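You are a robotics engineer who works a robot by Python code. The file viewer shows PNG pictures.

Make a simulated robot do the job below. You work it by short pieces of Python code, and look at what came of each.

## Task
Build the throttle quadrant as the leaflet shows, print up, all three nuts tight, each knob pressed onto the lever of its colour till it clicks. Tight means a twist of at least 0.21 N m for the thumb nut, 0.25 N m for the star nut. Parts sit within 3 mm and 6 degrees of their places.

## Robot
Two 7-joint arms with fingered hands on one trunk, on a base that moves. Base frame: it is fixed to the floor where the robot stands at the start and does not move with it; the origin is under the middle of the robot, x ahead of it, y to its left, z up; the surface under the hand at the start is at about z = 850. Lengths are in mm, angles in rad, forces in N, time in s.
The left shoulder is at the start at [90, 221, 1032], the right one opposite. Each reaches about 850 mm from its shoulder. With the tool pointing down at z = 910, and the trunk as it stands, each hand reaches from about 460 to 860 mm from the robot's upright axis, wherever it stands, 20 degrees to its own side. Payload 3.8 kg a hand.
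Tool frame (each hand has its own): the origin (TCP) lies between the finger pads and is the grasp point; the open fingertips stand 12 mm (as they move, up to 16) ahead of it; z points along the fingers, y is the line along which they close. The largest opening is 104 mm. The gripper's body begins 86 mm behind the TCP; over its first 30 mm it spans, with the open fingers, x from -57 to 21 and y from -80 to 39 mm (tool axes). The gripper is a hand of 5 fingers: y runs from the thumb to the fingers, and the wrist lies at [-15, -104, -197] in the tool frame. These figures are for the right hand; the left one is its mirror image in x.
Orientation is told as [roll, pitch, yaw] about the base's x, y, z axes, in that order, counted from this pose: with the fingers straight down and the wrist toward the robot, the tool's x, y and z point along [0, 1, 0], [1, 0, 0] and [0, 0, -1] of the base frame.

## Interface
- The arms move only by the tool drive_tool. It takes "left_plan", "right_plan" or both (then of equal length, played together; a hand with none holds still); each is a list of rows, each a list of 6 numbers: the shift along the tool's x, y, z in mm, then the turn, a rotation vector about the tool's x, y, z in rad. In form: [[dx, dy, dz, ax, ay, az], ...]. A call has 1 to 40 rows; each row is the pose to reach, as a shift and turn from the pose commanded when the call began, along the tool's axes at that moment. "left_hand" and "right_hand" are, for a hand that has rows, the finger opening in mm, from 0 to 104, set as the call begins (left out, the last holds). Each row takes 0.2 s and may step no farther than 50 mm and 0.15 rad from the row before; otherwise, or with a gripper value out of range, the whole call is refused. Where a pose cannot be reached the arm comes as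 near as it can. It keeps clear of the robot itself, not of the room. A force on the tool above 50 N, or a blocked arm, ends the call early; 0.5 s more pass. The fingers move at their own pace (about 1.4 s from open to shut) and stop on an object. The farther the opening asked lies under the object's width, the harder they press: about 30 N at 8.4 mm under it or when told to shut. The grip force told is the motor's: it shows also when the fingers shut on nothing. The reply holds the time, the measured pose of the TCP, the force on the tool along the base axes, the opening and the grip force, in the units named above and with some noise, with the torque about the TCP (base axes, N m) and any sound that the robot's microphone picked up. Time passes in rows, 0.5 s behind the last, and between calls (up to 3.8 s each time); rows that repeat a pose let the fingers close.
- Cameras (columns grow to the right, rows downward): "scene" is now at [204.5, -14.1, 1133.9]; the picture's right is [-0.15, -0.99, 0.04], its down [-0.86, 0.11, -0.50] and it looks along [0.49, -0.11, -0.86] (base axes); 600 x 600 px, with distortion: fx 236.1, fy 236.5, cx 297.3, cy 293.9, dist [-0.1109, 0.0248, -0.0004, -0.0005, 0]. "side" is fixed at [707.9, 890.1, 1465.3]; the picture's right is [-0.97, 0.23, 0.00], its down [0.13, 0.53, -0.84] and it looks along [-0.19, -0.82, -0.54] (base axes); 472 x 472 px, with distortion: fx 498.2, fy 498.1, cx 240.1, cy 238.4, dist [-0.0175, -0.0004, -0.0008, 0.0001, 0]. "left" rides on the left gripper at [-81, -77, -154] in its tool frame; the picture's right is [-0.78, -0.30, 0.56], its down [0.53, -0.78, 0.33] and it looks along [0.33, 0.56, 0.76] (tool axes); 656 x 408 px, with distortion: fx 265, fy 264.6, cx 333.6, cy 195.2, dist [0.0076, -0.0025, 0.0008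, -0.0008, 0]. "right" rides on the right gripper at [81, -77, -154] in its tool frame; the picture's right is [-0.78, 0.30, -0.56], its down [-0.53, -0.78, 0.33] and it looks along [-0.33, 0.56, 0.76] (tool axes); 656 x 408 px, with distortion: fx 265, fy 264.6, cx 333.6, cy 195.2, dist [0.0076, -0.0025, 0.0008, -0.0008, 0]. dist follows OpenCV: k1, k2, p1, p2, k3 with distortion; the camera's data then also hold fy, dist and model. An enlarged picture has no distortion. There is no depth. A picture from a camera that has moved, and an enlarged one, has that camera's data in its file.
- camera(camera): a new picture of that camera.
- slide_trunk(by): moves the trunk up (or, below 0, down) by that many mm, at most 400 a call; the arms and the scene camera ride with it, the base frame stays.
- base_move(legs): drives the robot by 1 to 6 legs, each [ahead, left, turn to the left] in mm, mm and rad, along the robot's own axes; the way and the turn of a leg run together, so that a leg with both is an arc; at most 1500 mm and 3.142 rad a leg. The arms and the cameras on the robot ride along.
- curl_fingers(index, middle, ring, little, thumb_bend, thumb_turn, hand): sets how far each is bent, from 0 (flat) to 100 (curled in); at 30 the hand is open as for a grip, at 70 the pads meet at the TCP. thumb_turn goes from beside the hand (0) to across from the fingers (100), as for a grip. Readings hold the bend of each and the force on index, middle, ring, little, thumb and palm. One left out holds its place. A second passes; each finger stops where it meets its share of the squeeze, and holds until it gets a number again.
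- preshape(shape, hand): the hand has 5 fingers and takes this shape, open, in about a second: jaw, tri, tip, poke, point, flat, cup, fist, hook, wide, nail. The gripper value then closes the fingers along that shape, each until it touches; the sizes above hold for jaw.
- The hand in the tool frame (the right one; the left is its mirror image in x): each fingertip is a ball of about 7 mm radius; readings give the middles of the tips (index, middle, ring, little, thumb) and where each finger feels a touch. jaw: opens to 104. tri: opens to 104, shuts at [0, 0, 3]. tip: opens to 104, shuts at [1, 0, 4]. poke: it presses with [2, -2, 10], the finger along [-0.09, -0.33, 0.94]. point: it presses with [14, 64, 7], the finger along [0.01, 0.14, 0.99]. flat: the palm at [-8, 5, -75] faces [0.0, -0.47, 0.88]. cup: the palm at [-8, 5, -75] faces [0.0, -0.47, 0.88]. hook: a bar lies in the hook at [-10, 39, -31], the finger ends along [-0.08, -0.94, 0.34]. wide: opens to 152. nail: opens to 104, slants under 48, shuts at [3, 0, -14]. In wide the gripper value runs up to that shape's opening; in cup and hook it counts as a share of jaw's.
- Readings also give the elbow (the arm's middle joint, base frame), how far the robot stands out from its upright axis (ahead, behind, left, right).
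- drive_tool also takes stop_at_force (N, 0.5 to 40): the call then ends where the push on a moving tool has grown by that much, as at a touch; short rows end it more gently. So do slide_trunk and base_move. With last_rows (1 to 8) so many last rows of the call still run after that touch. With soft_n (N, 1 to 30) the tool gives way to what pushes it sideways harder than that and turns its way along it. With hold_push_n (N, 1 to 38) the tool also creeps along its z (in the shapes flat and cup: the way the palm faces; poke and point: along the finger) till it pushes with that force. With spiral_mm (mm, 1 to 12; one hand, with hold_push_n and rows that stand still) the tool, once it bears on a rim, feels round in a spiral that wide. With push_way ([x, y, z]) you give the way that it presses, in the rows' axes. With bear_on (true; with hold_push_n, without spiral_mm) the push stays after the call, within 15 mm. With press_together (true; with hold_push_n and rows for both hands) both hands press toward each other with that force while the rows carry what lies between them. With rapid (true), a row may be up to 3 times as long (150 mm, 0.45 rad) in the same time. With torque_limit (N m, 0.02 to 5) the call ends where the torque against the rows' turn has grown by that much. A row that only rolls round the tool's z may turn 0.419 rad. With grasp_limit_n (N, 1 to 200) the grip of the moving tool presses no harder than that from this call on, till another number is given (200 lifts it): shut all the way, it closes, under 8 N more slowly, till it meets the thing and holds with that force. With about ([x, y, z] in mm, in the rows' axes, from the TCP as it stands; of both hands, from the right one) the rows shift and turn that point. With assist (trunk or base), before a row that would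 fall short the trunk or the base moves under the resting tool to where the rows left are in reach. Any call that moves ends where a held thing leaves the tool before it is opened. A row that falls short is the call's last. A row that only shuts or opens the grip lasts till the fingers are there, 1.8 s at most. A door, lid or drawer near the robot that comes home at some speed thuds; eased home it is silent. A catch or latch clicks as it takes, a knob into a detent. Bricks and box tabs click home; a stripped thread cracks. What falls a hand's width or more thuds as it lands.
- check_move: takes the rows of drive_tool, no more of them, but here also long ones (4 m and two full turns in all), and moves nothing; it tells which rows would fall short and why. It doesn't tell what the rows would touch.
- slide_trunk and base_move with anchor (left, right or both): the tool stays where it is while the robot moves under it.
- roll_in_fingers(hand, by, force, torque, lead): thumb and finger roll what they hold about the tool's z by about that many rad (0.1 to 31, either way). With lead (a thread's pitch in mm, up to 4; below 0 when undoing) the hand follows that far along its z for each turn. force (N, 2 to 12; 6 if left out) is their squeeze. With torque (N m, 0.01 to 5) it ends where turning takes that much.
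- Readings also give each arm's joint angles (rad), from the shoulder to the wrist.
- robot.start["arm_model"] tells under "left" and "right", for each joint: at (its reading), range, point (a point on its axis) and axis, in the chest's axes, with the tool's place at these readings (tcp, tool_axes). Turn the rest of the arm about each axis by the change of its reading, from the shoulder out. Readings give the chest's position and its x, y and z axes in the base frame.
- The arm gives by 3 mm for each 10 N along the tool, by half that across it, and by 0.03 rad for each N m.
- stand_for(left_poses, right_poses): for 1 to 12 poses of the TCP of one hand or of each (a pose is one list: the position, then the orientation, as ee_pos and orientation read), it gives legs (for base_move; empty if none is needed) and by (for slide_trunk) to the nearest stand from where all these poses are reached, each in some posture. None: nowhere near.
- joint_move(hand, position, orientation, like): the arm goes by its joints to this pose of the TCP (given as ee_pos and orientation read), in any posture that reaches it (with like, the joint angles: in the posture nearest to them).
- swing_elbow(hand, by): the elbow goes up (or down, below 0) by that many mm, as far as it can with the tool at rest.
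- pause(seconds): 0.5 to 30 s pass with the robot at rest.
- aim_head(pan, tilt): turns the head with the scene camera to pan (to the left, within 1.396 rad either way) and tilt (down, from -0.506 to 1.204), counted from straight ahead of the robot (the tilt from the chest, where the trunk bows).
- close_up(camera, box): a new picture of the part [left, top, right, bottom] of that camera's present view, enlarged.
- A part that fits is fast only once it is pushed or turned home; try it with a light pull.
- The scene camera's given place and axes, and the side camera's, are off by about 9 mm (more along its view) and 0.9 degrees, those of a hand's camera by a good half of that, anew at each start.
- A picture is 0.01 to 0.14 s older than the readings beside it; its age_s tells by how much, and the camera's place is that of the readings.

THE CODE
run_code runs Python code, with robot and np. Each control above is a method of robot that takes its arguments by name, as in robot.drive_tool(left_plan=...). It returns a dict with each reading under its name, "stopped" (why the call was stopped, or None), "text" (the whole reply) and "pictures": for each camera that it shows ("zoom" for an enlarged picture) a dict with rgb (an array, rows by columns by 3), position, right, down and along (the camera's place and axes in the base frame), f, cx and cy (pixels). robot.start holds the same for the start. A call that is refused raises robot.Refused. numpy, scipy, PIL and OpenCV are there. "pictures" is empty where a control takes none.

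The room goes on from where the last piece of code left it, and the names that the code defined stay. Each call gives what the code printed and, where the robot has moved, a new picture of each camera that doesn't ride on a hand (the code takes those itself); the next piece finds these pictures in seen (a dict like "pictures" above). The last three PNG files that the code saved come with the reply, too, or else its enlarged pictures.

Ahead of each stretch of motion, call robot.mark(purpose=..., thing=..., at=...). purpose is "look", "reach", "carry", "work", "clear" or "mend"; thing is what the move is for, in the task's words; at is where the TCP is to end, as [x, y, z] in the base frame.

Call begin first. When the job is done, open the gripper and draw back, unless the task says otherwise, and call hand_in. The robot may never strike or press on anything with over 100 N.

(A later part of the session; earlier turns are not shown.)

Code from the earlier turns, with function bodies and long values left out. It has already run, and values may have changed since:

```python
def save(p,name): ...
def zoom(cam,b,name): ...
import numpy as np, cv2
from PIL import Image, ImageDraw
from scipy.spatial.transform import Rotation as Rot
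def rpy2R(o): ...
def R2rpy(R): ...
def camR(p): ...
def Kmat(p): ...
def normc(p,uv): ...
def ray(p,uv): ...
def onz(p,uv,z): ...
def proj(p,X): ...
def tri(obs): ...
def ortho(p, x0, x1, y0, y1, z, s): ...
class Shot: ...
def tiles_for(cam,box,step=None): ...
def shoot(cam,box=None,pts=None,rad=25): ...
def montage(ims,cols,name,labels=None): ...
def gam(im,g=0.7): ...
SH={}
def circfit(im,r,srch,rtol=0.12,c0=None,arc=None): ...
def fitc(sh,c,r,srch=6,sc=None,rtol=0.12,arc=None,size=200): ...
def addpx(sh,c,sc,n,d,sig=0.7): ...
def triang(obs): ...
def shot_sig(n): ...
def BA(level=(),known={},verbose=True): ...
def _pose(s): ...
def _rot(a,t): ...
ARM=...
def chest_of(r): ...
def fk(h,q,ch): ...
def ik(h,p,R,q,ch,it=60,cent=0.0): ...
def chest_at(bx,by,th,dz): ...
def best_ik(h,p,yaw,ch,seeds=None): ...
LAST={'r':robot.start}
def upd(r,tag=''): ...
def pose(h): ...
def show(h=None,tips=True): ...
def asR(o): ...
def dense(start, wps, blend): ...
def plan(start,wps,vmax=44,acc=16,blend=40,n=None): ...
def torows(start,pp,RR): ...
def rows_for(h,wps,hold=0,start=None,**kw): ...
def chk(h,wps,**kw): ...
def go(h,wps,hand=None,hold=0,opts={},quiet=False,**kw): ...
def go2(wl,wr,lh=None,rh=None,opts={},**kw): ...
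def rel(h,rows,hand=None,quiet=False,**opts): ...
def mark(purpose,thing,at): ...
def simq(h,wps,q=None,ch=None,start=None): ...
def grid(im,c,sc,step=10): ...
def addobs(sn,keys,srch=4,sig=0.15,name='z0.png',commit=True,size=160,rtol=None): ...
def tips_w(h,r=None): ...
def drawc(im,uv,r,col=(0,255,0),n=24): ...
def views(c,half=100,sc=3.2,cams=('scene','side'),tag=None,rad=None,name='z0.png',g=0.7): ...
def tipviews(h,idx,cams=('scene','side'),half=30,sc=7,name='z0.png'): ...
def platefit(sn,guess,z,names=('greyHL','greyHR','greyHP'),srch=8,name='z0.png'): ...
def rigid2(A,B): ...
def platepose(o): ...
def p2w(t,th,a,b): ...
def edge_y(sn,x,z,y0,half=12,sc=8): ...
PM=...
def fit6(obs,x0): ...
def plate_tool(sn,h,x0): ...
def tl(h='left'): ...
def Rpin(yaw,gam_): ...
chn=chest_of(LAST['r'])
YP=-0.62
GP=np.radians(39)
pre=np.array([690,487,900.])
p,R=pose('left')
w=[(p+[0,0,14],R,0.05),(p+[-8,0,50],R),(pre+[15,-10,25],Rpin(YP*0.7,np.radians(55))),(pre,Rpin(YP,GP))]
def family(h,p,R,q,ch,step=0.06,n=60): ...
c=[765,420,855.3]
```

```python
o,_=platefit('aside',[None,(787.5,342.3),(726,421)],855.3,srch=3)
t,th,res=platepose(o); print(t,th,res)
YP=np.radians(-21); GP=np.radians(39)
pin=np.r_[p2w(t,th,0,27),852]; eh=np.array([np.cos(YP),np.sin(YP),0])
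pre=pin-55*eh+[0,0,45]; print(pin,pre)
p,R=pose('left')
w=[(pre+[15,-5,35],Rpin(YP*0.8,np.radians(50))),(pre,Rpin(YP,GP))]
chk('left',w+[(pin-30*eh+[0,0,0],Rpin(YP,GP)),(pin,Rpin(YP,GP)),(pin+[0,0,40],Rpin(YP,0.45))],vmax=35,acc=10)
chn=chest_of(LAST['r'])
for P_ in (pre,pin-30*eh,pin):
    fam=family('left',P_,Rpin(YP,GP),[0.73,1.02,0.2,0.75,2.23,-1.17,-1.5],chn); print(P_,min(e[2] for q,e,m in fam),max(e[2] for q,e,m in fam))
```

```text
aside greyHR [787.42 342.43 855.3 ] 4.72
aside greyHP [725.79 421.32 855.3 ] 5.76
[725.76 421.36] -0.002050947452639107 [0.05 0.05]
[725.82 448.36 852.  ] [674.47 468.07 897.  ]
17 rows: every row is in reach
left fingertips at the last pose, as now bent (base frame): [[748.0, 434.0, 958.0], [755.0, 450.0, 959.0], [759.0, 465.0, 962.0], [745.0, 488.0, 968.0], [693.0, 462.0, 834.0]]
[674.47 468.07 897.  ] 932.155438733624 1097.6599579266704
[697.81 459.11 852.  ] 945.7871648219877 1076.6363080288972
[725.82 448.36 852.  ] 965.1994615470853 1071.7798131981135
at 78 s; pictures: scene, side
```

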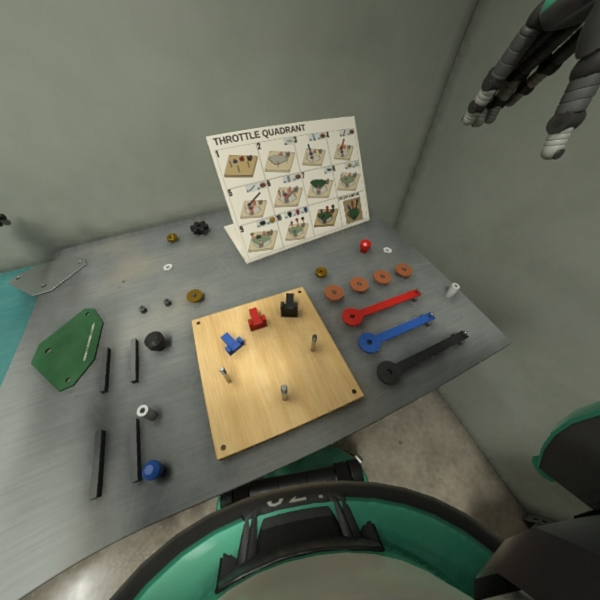

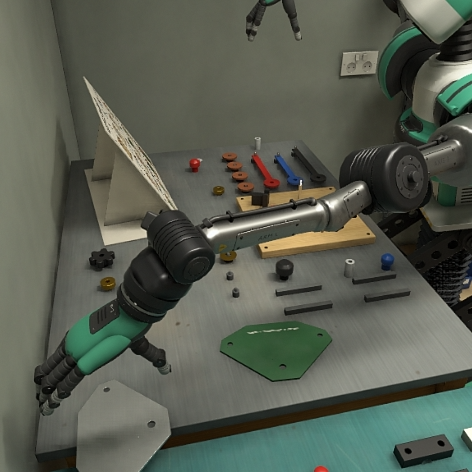

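```python
mark('reach','grey base plate',pin)
go('left',w,hand=45,vmax=35,acc=10)
r=upd(robot.curl_fingers(index=78,middle=78,ring=100,little=100,thumb_bend=52,hand='left')); show('left'); print(LAST['r']['left_bend'])
def handside(h,name='z0.png',cams=('left','side'),half=70,sc=6.5,x=0):
    # view of the hand resampled on the tool's plane x=const (right = z, up = y)
    p,R=pose(h); ims=[]; c=p+R@np.array([x,0,-25.])
    for cam in cams:
        s=shoot(cam,pts=[c],rad=half*0.9); SH['tmp'+cam]=s
        n=int(2*half*sc); g=(np.arange(n)-(n-1)/2)/sc; A,B=np.meshgrid(g,g)
        if cam in('left','right'):
            P=c+A[...,None]*R[:,2]-B[...,None]*R[:,1]; im=gam(s.sample(s.xn(P)),0.6).copy()
            for k in range(-90,50,10):
                u=int((k+25)*sc+(n-1)/2); cv2.line(im,(u,0),(u,8),(255,255,0),1); cv2.putText(im,str(k),(u-10,20),0,0.35,(255,255,0),1)
            for k in range(-70,71,10):
                v=int((n-1)/2-k*sc); cv2.line(im,(0,v),(8,v),(255,255,0),1); cv2.putText(im,str(k),(10,v+4),0,0.35,(255,255,0),1)
        else:
            im,topx,_=s.facing(c,half,sc); im=gam(im,0.6).copy()
            for T in tips_w(h): drawc(im,topx(T),7*sc)
        ims.append(im)
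    montage(ims,len(ims),name)
handside('left')
```

```text
t 81.1 stopped: None base [-1.2, -2.5, -0.247] chest [7.6, -3.0, 1161.2]
  left [674.6, 469.4, 900.0] [0.001, -0.89, -0.368] F [0.2, 0.0, 1.2] T [-0.01, -0.03, -0.03] w 45.5 g 0.0 wide
   ff [0.0, 0.0, 0.1, 0.1, 0.1, 0.0] tips [[-5.9, 29.1, 3.7], [10.7, 29.5, 3.6], [26.2, 30.2, 0.5], [42.6, 33.0, -11.9], [0.2, -30.0, 2.7]] 
   q [0.302, 0.653, 0.679, 1.091, 1.831, -0.942, -1.436] elbow [203.3, 374.9, 941.8]
  > left joints allow a turn about the tool's z of: [0.698, -0.524]
t 82.3 stopped: None base [-1.2, -2.5, -0.247] chest [7.6, -2.9, 1161.2]
  left [674.8, 469.5, 900.1] [0.001, -0.886, -0.369] F [0.1, 0.4, 0.4] T [0.0, -0.02, -0.01] w 20.4 g 0.0 fingers
   ff [0.1, 0.1, 0.0, 0.0, 0.0, 0.1] tips [[-5.6, 2.9, -2.3], [10.1, 5.7, -5.2], [26.9, 5.0, -7.0], [41.1, 7.2, -14.5], [0.4, -29.8, 2.9]] 
   q [0.302, 0.653, 0.679, 1.093, 1.829, -0.942, -1.435] elbow [203.3, 374.9, 941.8]
  > left_mean force: [0.02, 0.02, -0.13]
  > right_mean force: [-0.05, -0.15, 0.01]
[73.0, 73.0, 73.0, 71.0, 55.0, 100.0]
at 82 s; pictures: scene, side, z0.png
```

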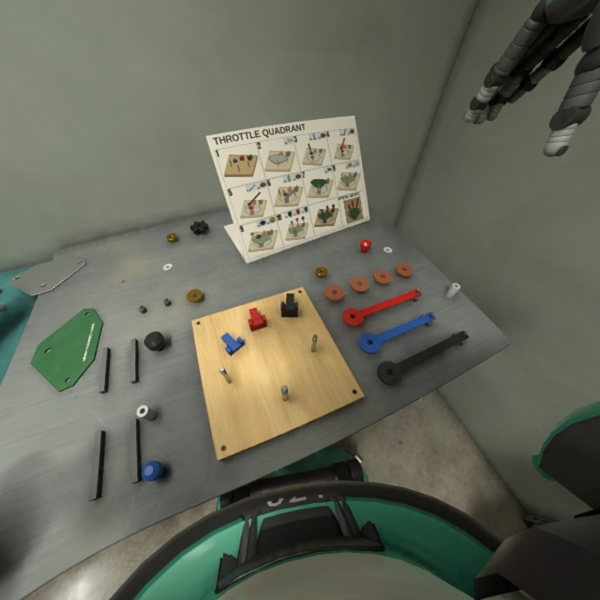

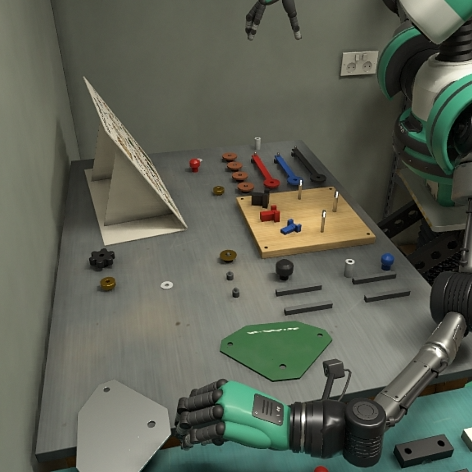

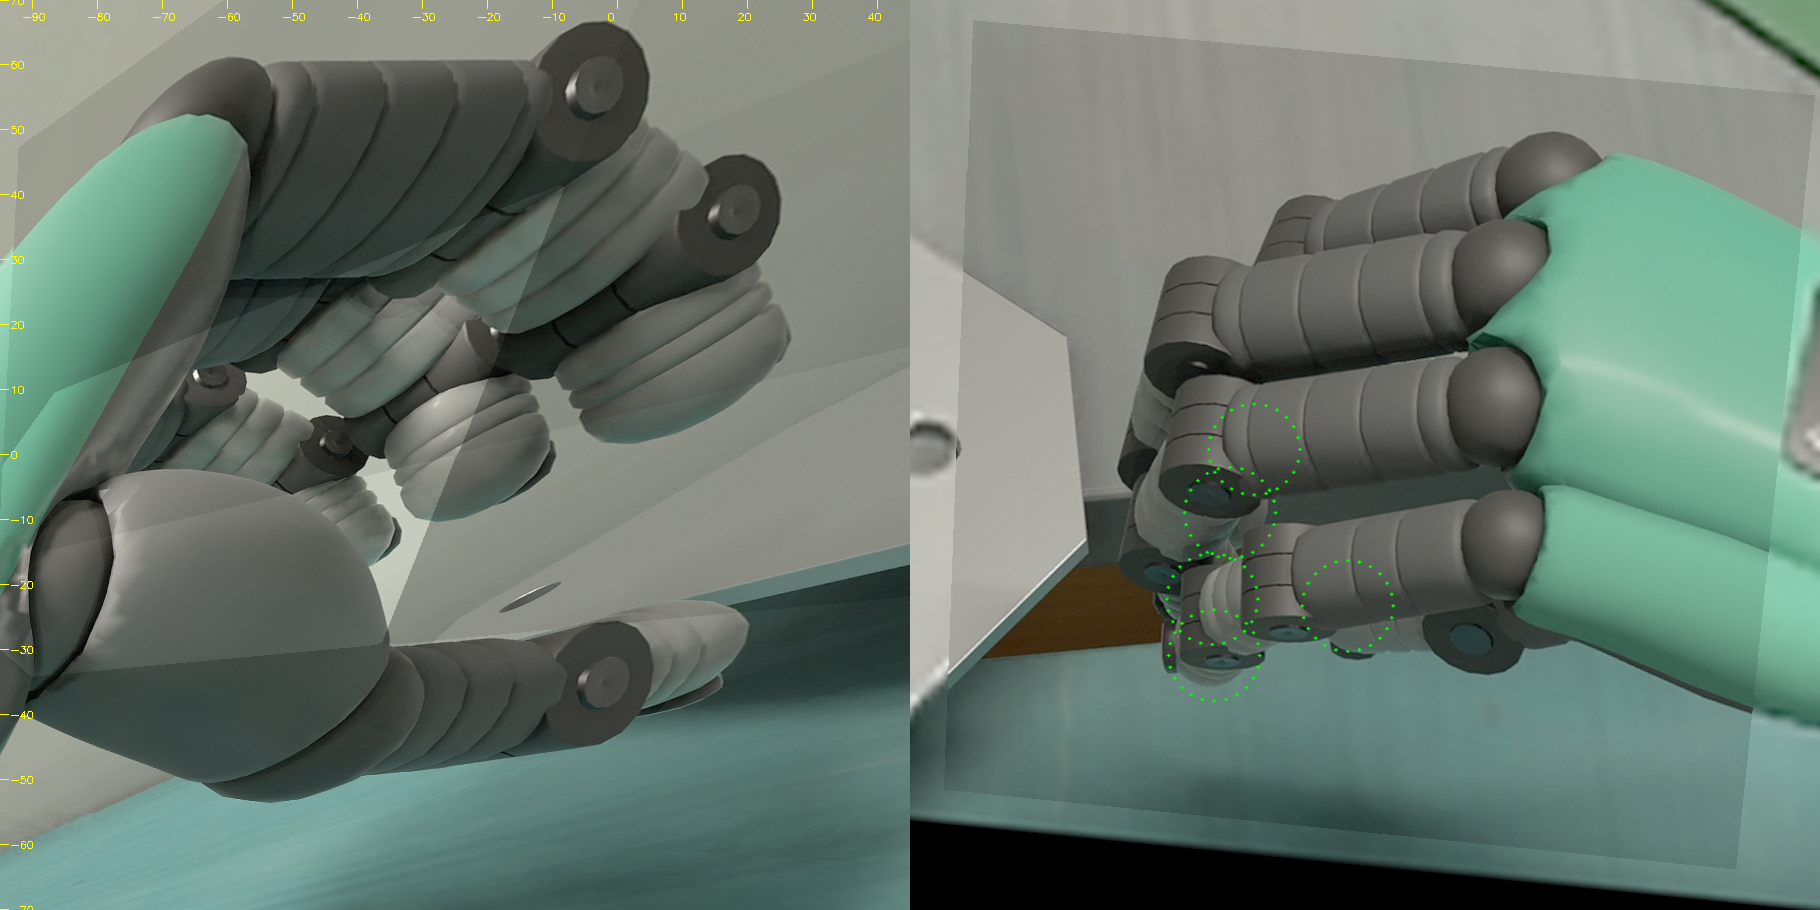

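```python
r=robot.camera(camera='left'); print(r['text'][:900]); print(r.keys())
```

```text
taken
dict_keys(['stopped', 'text', 'taken', 'pictures'])
at 82 s; pictures: none, as the robot has not moved
```

```python
def relw(h):
    p,R=pose(h); T=tips_w(h)-p; e=R[:,2].copy(); e[2]=0; e/=np.linalg.norm(e); l=np.cross([0,0,1],e)
    return np.c_[T@e,T@l,T[:,2]]
go('left',[(pin-40*eh+[0,0,16],Rpin(YP,GP))],vmax=12,acc=6)
print(LAST['r']['left_bend']); print(relw('left')); print(tips_w('left'))
handside('left')
```

```text
t 83.8 stopped: None base [-1.2, -2.5, -0.247] chest [7.6, -2.9, 1161.2]
  left [687.6, 462.2, 867.3] [0.002, -0.897, -0.367] F [-1.0, -0.5, 0.5] T [0.0, 0.03, 0.02] w 11.2 g 0.0 fingers
   ff [0.0, 0.0, 0.0, 0.0, 0.0, 0.1] tips [[-3.9, -10.2, -9.7], [10.5, -7.4, -11.8], [23.4, -21.0, -32.8], [34.9, -17.6, -32.1], [0.4, -31.6, 3.0]] 
   q [0.393, 0.625, 0.654, 0.946, 1.841, -0.962, -1.569] elbow [222.8, 365.1, 942.7]
  > left joints allow a turn about the tool's z of: [0.524, -0.524]
[78.0, 78.0, 86.0, 84.0, 57.0, 100.0]
[[-13.95  -3.88  -1.92]
 [-13.83  10.51   1.59]
 [-38.71  23.43   4.08]
 [-36.03  34.93   6.32]
 [-17.37   0.45 -26.57]]
[[673.18 463.54 865.38]
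 [678.43 476.95 868.89]
 [659.78 497.89 871.38]
 [666.38 507.68 873.62]
 [671.53 468.81 840.73]]
at 84 s; pictures: scene, side, z0.png
```

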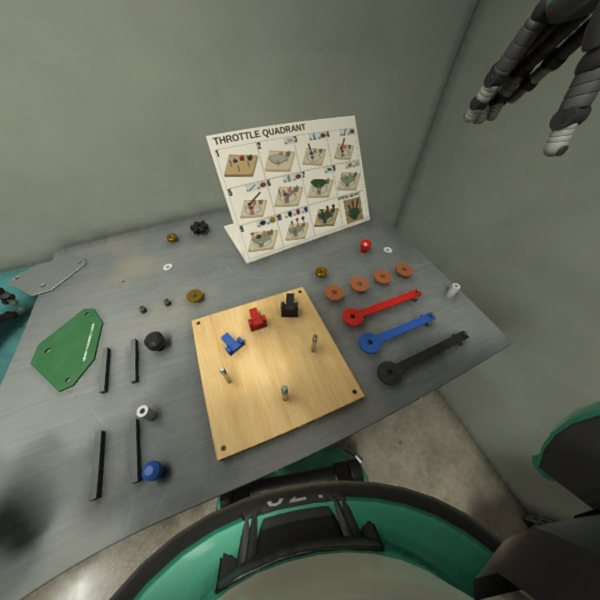

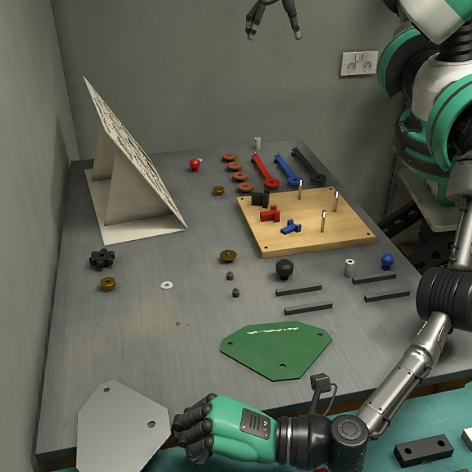

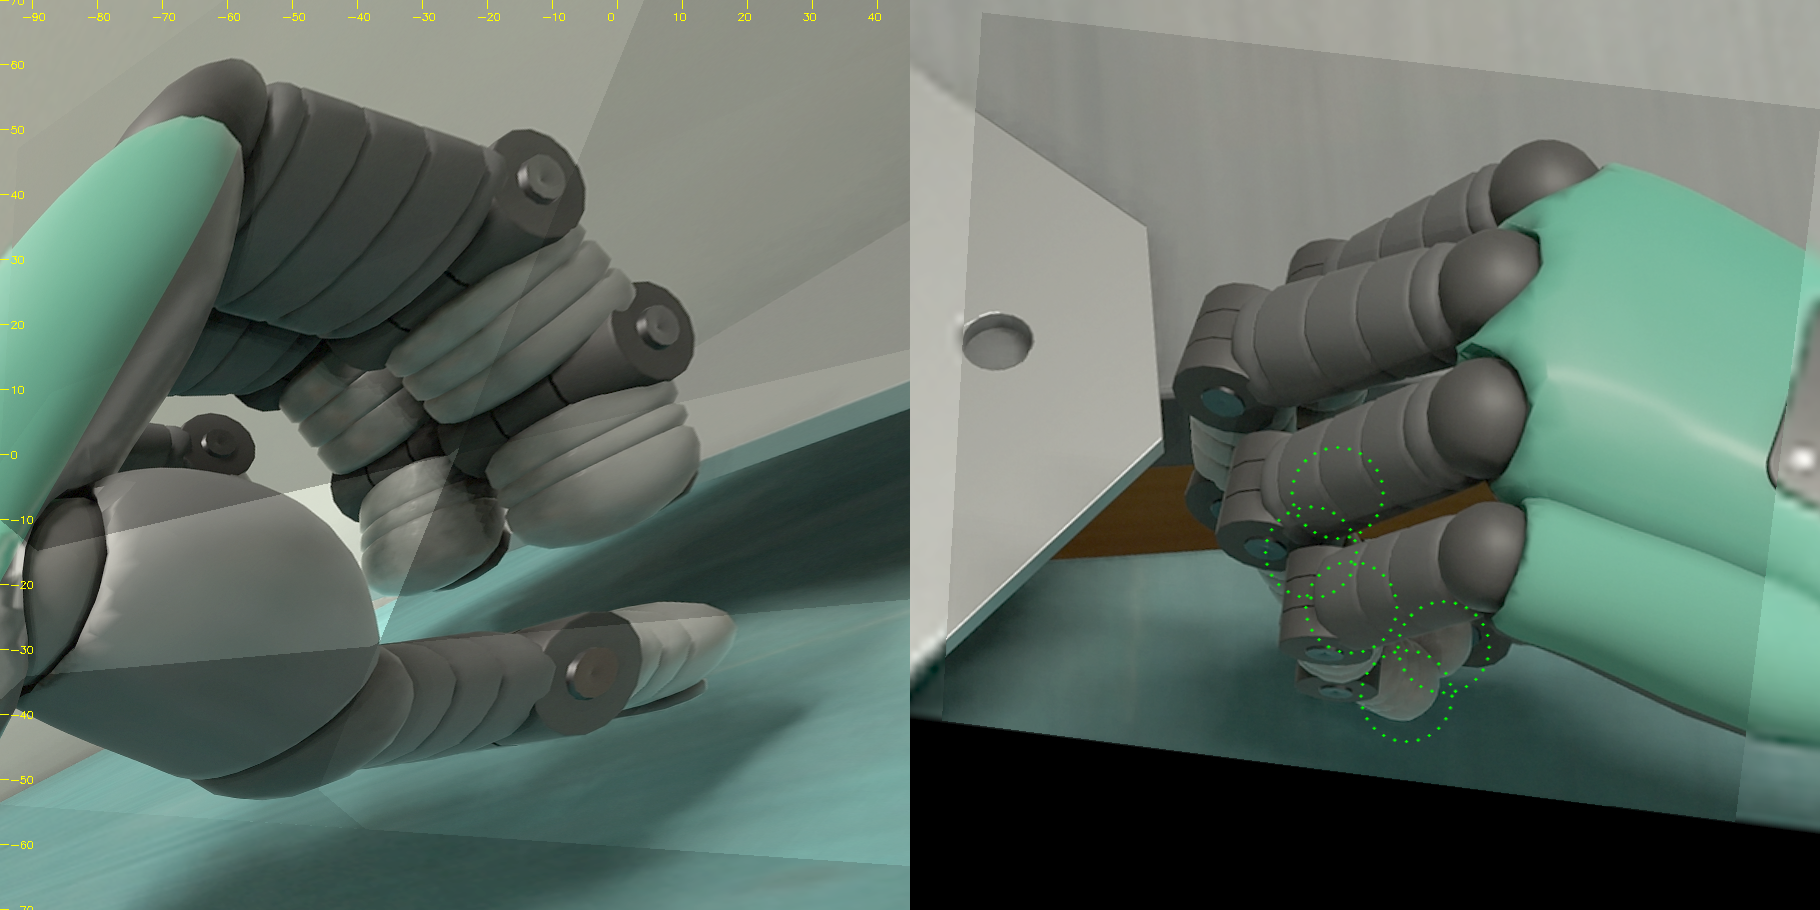

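```python
G=pin+11*eh; G[2]=865
go('left',[(G-28*eh,Rpin(YP,GP)),(G,Rpin(YP,GP))],vmax=5,acc=4,blend=5,opts=dict(stop_at_force=3,grasp_limit_n=18))
print(LAST['r']['left_bend']); print(relw('left')); print(tips_w('left'))
_=views(pose('left')[0]+[-10,0,-10],60,6,cams=('left','side','scene'),rad=50,g=0.6)
```

```text
t 86.7 stopped: None base [-1.2, -2.5, -0.247] chest [7.7, -2.9, 1161.2]
  left [735.5, 445.4, 864.1] [0.002, -0.886, -0.369] F [0.1, 0.0, 0.2] T [0.0, 0.01, 0.04] w 11.6 g 0.2 fingers
   ff [0.0, 0.0, 0.0, 0.0, 0.2, 0.0] tips [[-3.9, -10.2, -9.7], [10.5, -7.4, -11.8], [24.8, -12.6, -60.7], [34.3, -16.6, -58.6], [0.4, -31.6, 3.0]] 
   q [0.63, 0.644, 0.553, 0.695, 1.798, -0.948, -1.67] elbow [269.0, 355.9, 970.7]
  > left joints allow a turn about the tool's z of: [0.175, -0.524]
[78.0, 78.0, 99.0, 95.0, 57.0, 100.0]
[[-13.97  -3.88  -1.77]
 [-13.81  10.51   1.75]
 [-54.96  24.82  28.67]
 [-55.85  34.33  24.25]
 [-17.66   0.45 -26.37]]
[[721.07 446.78 862.33]
 [726.37 460.16 865.85]
 [693.08 488.26 892.77]
 [695.65 497.46 888.35]
 [719.17 452.15 837.73]]
at 87 s; pictures: scene, side
```

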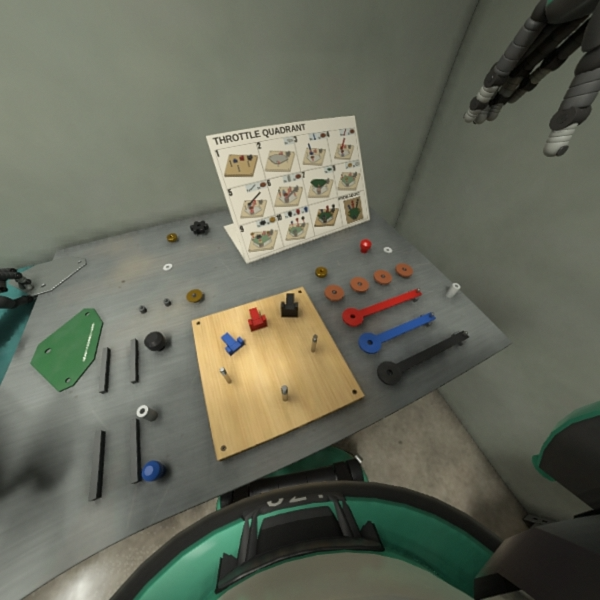

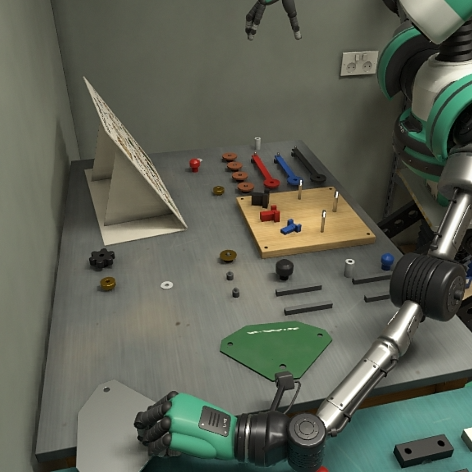

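```python
im=Image.open('z0.png'); print(im.size); im.resize((im.size[0]*3//4,im.size[1]*3//4)).save('z1.png')
```

```text
(2160, 720)
at 87 s; pictures: z1.png
```

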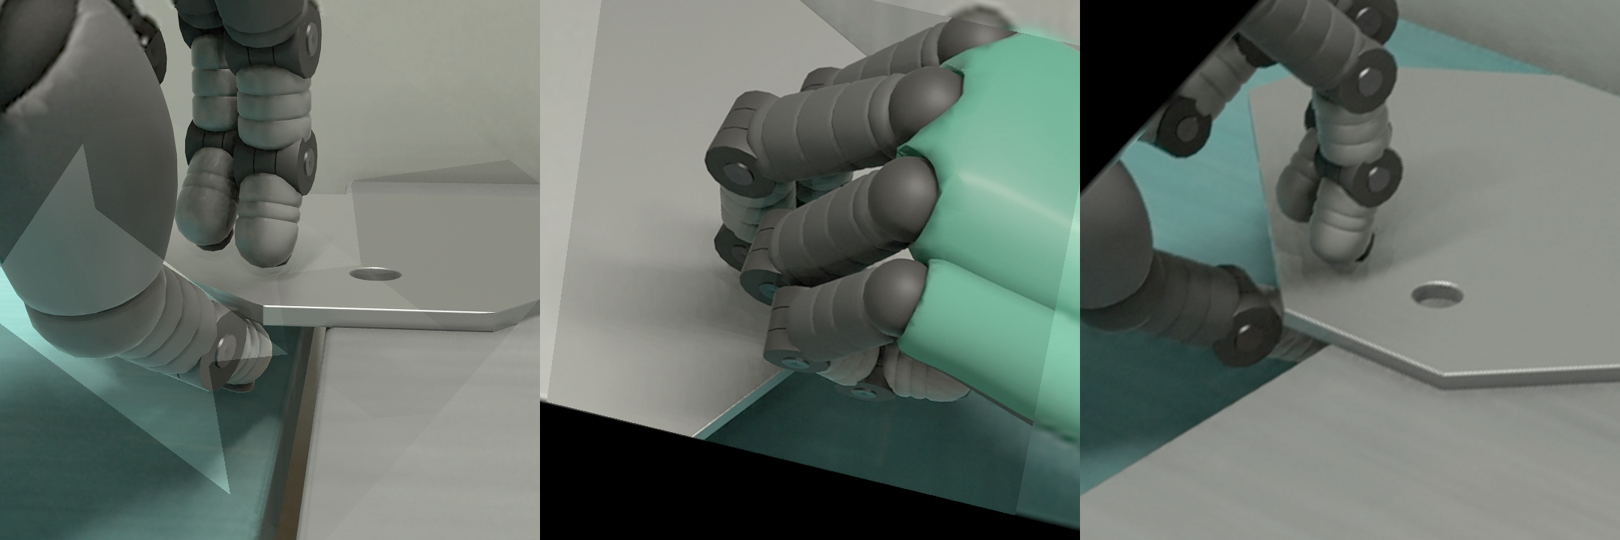

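```python
p,R=pose('left')
go('left',[(p+4*eh+[0,0,0.3],R)],vmax=3,acc=3,quiet=True)
r=upd(robot.curl_fingers(thumb_bend=85,hand='left')); show('left'); print(LAST['r']['left_bend']); print(relw('left'))
r=upd(robot.pause(seconds=0.8)); show('left'); print(LAST['r']['left_bend']); print(relw('left'))
_=views(pose('left')[0]+[-10,0,-10],60,4.5,cams=('left','side','scene'),rad=50,g=0.6)
```

```text
t 89.0 stopped: None base [-1.2, -2.5, -0.247] chest [7.4, -2.9, 1161.2]
  left [740.9, 442.7, 865.4] [-0.003, -0.894, -0.364] F [-0.6, 1.4, 0.3] T [-0.16, -0.18, 0.0] w 4.1 g 20.5 fingers
   ff [15.4, 6.2, 0.1, 0.0, 19.6, 0.0] tips [[-5.1, -4.3, -7.4], [10.0, -6.4, -11.6], [24.0, -10.8, -62.8], [35.9, -10.0, -65.6], [-0.8, -18.5, 2.2]] 
   q [0.658, 0.644, 0.548, 0.665, 1.798, -0.949, -1.686] elbow [274.4, 350.5, 971.2]
  > left_mean force: [-0.35, 0.24, 0.45]
  > left_touch: [[-9.3, -8.2, -0.9], [8.4, -11.7, -5.3], -, -, [-1.0, -17.5, -7.4]]
  > right_mean force: [-0.29, 0.08, -0.16]
[76.0, 78.0, 100.0, 100.0, 62.0, 100.0]
[[ -8.45  -5.11   1.29]
 [-13.07   9.98   2.26]
 [-55.76  23.97  30.87]
 [-57.46  35.88  33.22]
 [ -9.87  -0.84 -15.8 ]]
t 89.8 stopped: None base [-1.2, -2.5, -0.247] chest [7.4, -3.0, 1161.2]
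  left [740.8, 442.5, 865.3] [-0.001, -0.893, -0.366] F [-1.0, 0.8, 0.6] T [-0.15, -0.19, -0.06] w 3.7 g 20.9 fingers
   ff [14.7, 7.0, 0.0, 0.0, 19.7, 0.1] tips [[-5.1, -4.3, -7.4], [9.3, -6.1, -11.0], [24.0, -10.8, -62.8], [35.9, -10.0, -65.6], [-0.8, -18.5, 2.2]] 
   q [0.658, 0.644, 0.548, 0.665, 1.798, -0.949, -1.686] elbow [274.4, 350.5, 971.2]
  > left_mean force: [-0.82, 0.13, 0.81]
  > left_touch: [[-9.0, -8.2, 0.6], [8.9, -11.7, -5.7], -, -, [-1.2, -18.0, -7.7]]
  > right_mean force: [0.24, 0.02, -0.15]
[76.0, 78.0, 100.0, 100.0, 62.0, 100.0]
[[ -8.46  -5.1    1.29]
 [-12.4    9.3    2.14]
 [-55.7   23.99  30.95]
 [-57.39  35.89  33.32]
 [ -9.89  -0.81 -15.79]]
at 90 s; pictures: scene, side, z0.png
```

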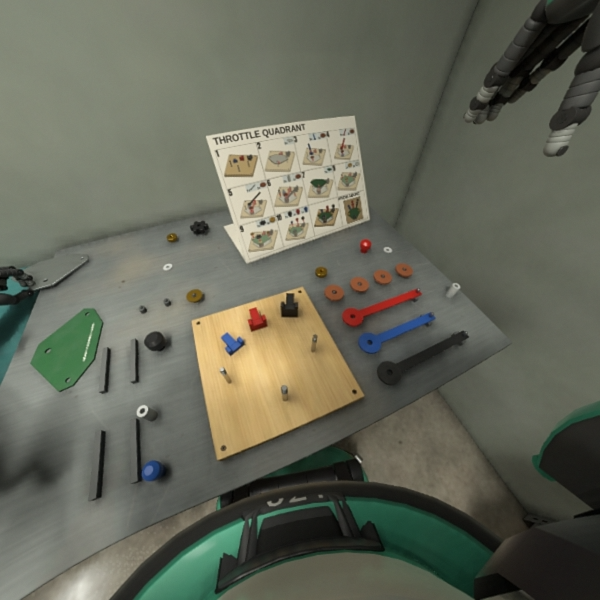

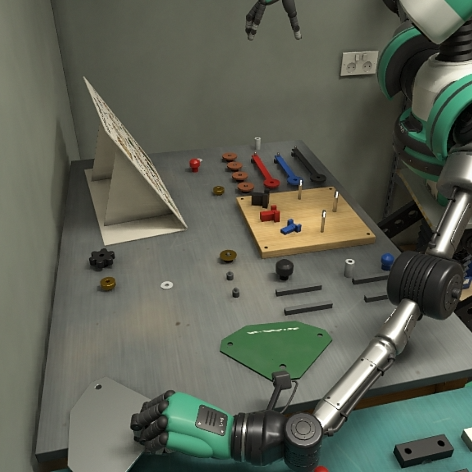

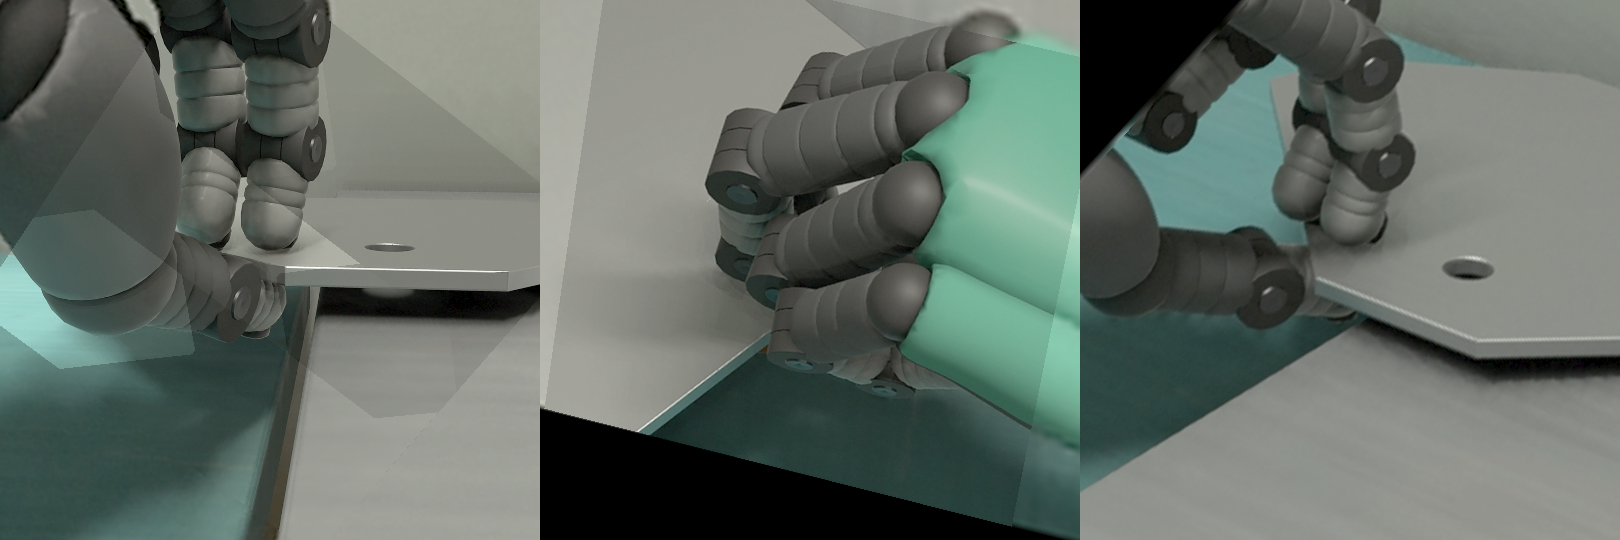

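```python
def montage(ims,cols,name,labels=None):
    h=max(i.shape[0] for i in ims); w=max(i.shape[1] for i in ims); rows=(len(ims)+cols-1)//cols
    M=np.zeros((rows*h,cols*w,3),np.uint8)
    for k,i in enumerate(ims):
        i=np.ascontiguousarray(i).copy()
        if labels: cv2.putText(i,str(labels[k]),(3,13),cv2.FONT_HERSHEY_SIMPLEX,0.45,(255,255,0),1,cv2.LINE_AA)
        M[k//cols*h:k//cols*h+i.shape[0],k%cols*w:k%cols*w+i.shape[1]]=i
    s=min(1,1900/max(M.shape[:2]))
    if s<1: M=cv2.resize(M,None,fx=s,fy=s,interpolation=cv2.INTER_AREA); print('montage scaled',s)
    Image.fromarray(M).save(name)
# model-based plate fit: align the outline and the holes of the top face with image edges
OUT=[PM[k] for k in ('nR','eR1','eR2','fR','fL','eL2','eL1','nL')]
def plate_pts():
    P=[];N=[]
    for i in range(8):
        a=np.array(OUT[i]);b=np.array(OUT[(i+1)%8]); L=np.linalg.norm(b-a); d=(b-a)/L
        for s in np.arange(3,L-2,4.): P.append(a+d*s); N.append([d[1],-d[0]])
    for k,r in (('HP',5.6),('HL',4.6),('HR',4.6)):
        for an in np.linspace(0,2*np.pi,16,endpoint=False): n=np.array([np.cos(an),np.sin(an)]); P.append(np.array(PM[k])+r*n); N.append(-n)
    return np.array(P),np.array(N)
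def overlay_plate(sn,x,c,half=115,sc=4.0):
    im,topx,toxn=SH[sn].facing(c,half,sc); im=gam(im).copy(); P,N=plate_pts(); Rr=Rot.from_rotvec(x[3:]).as_matrix()
    for u in topx(x[:3]+np.c_[P,np.zeros(len(P))]@Rr.T): cv2.circle(im,(int(u[0]*16),int(u[1]*16)),14,(255,0,0),-1,cv2.LINE_AA,4)
    return im,toxn
c=[775,420,857]
SH['aside']=shoot('side',pts=[c],rad=110); SH['ascene']=shoot('scene',pts=[c],rad=110)
F={s:SH[s].facing(c,115,4.0) for s in ('aside','ascene')}
montage([gam(F[s][0]) for s in F],2,'z0.png')
```

```text
at 90 s; pictures: z0.png
```

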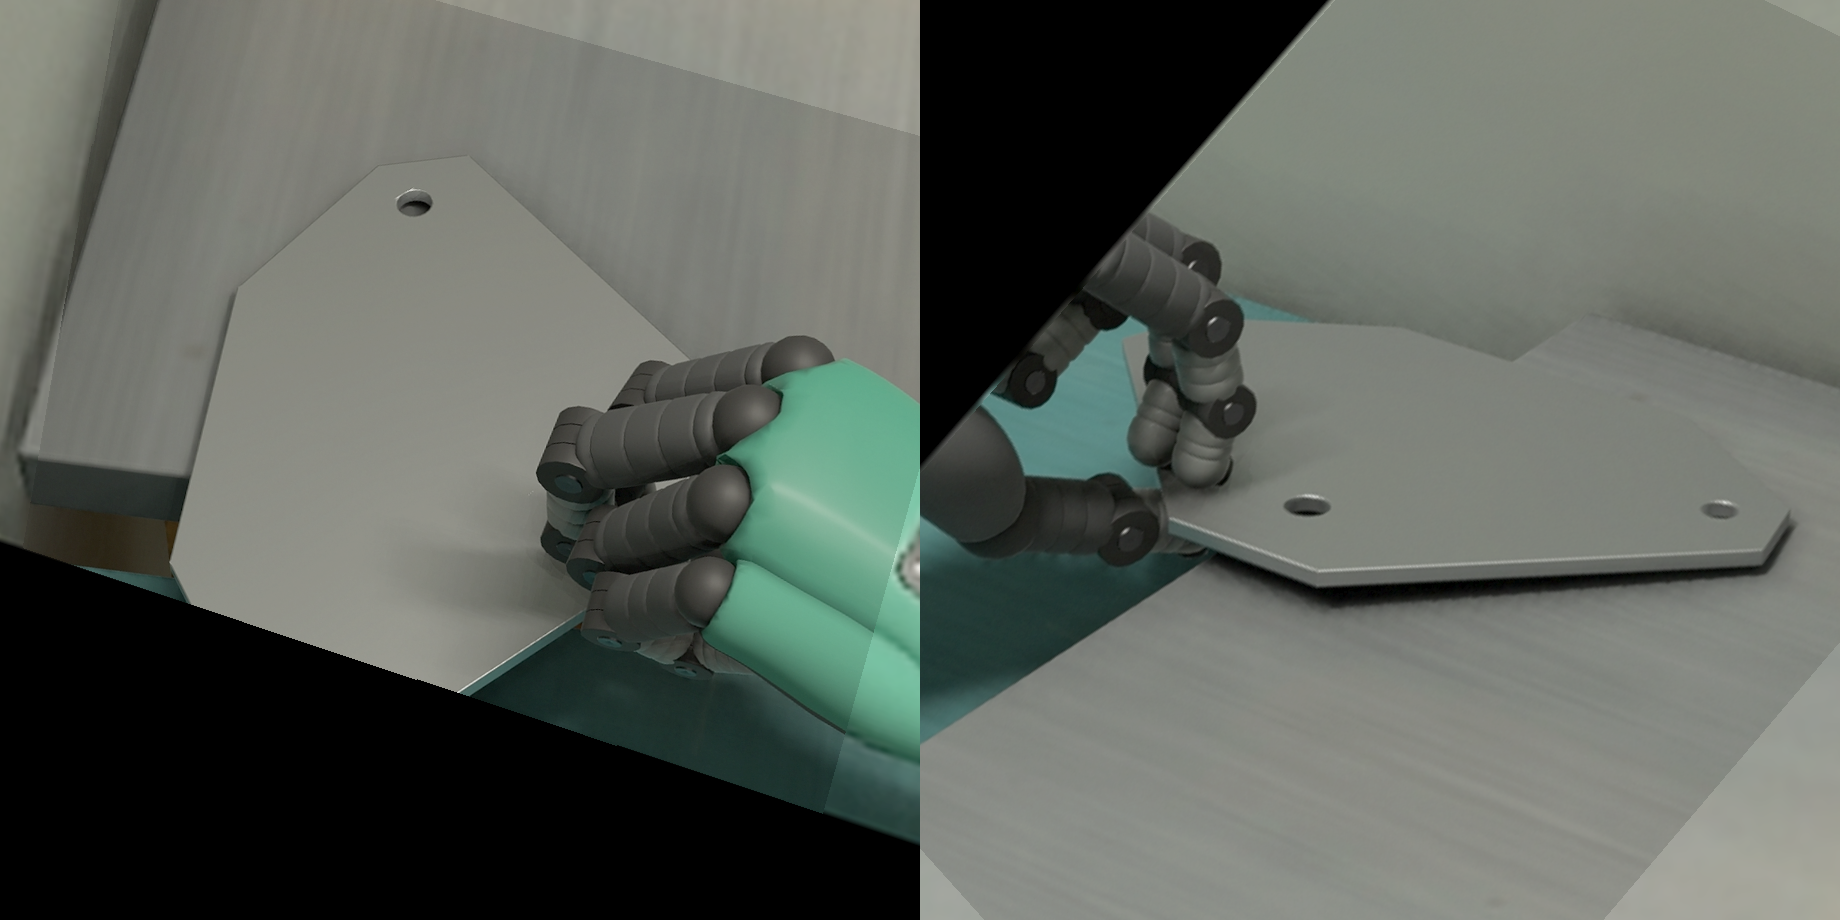

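```python
def fitpk(pk,x0,off={}):
    obs=[(SH[s],F[s][2](np.array(uv,float)-np.array(off.get(s,(0,0)))),np.array(PM[k]),1) for s in pk for k,uv in pk[s].items()]
    x,res=fit6(obs,np.array(x0,float)); print(x[:3],np.degrees(Rot.from_rotvec(x[3:]).as_euler('xyz')),'res',round(np.abs(res).max(),2)); return x
x=fitpk({'aside':{'HR':(414,202),'eR1':(469,155),'eR2':(377,166),'fR':(237,287),'fL':(170,563)},'ascene':{'HP':(1307,505),'HR':(1719,510),'nR':(1318,571),'nL':(1170,520),'eR1':(1761,550),'eR2':(1788,510),'eL1':(1122,342)}},[735,420,858,0,0,0],{'ascene':(920,0)})
Rpl=Rot.from_rotvec(x[3:]).as_matrix()
def inplate(X,x): 
    q=(np.array(X)-x[:3])@Rot.from_rotvec(x[3:]).as_matrix(); return np.c_[q,(47.6+q[:,0]-q[:,1])/1.414]
print(inplate(tips_w('left')[[0,1,4]],x))
p,R=pose('left'); print(inplate(p+np.array([[-9.1,-8.2,0],[8.7,-11.7,-5.5],[-1.1,-17.8,-7.5]])@R.T,x))
```

```text
[737.33 414.81 861.78] [-0.09  3.62  0.39] res 0.66
[[ -6.37  26.     4.46  10.77]
 [ -4.83  40.85   5.43   1.36]
 [ -5.05  30.55 -12.57   8.49]]
[[ -4.26  21.08  -3.11  15.75]
 [ -3.84  40.01  -2.33   2.65]
 [-12.19  32.86  -6.37   1.8 ]]
at 90 s; pictures: none, as the robot has not moved
```

```python
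mark('mend','grey base plate',[752,436,866])
r=upd(robot.curl_fingers(thumb_bend=52,hand='left')); show('left'); print(relw('left'))
SH['aside']=shoot('side',pts=[c],rad=110); SH['ascene']=shoot('scene',pts=[c],rad=110)
F={s:SH[s].facing(c,115,4.0) for s in ('aside','ascene')}
montage([gam(F[s][0]) for s in F],2,'z0.png')
```

```text
t 91.0 stopped: None base [-1.2, -2.5, -0.247] chest [7.6, -2.9, 1161.2]
  left [741.2, 442.6, 864.7] [0.002, -0.886, -0.369] F [0.1, 0.4, -0.1] T [0.01, 0.02, 0.02] w 14.9 g 0.0 fingers
   ff [0.1, 0.1, 0.1, 0.0, 0.0, 0.0] tips [[-5.1, -4.3, -7.4], [10.0, -7.8, -11.8], [24.0, -10.8, -62.8], [36.5, -9.3, -66.9], [0.2, -32.3, 2.6]] 
   q [0.656, 0.646, 0.543, 0.668, 1.792, -0.946, -1.681] elbow [274.1, 355.6, 972.8]
  > left_mean force: [-0.06, 0.04, 0.11]
  > right_mean force: [-0.03, -0.23, 0.0]
[[ -8.46  -5.09   1.34]
 [-14.06  10.01   1.43]
 [-55.45  24.02  31.39]
 [-57.66  36.52  35.16]
 [-18.42   0.25 -26.66]]
at 91 s; pictures: scene, side, z0.png
```

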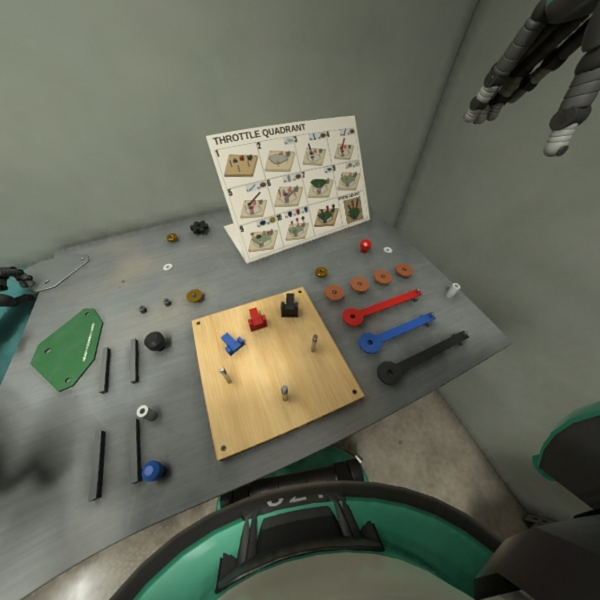

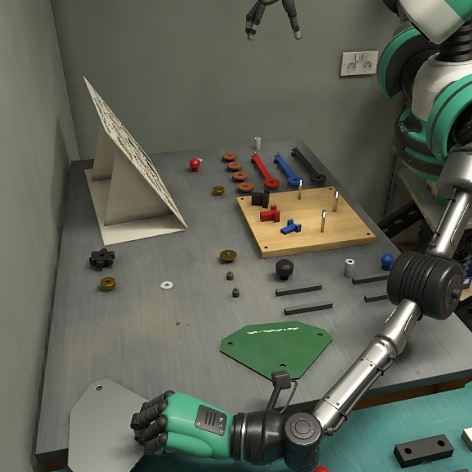

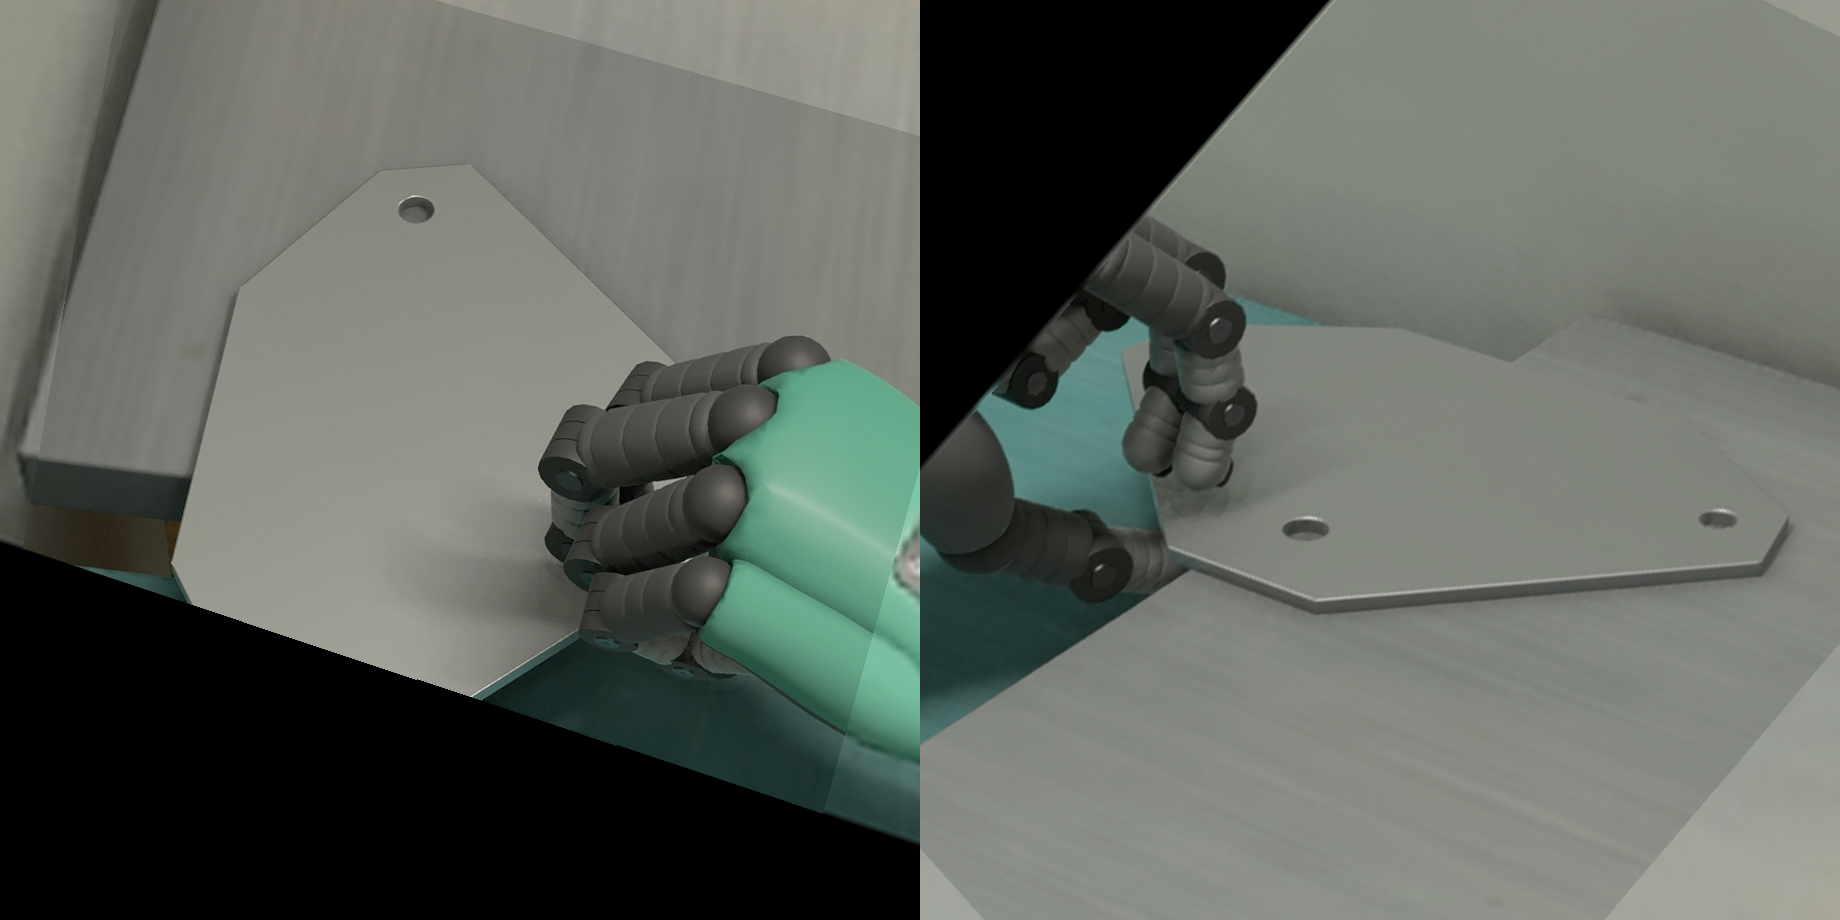

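```python
GP2=np.radians(33.5)
p,R=pose('left'); G=np.array([p[0]+20,p[1]-0.5,863.3])
w=[(p+[2,0,-1],Rpin(YP,GP2)),(G,Rpin(YP,GP2))]
r=chk('left',w+[(G+[-5,0,30],Rpin(YP,0.4))])
if 'every row' in r['text']:
    go('left',w,vmax=7,acc=4,blend=5,opts=dict(stop_at_force=3,grasp_limit_n=20)); print(relw('left'),tips_w('left'))
    _=views(pose('left')[0]+[-10,0,-10],60,4.5,cams=('left','side','scene'),rad=50,g=0.6)
```

```text
5 rows: left hand would fall short: row 3, 4, 5 (row 3: the arm is stretched; short by 8.0 mm and 0.035 rad; the last pose is in reach with the trunk moved by -100.0 mm; with assist the robot looks for a place from which the rows are in reach)
left fingertips at the last pose, as now bent (base frame): [[745.0, 441.0, 894.0], [745.0, 457.0, 892.0], [706.0, 488.0, 910.0], [707.0, 500.0, 911.0], [746.0, 446.0, 864.0]]
at 91 s; pictures: scene, side
```

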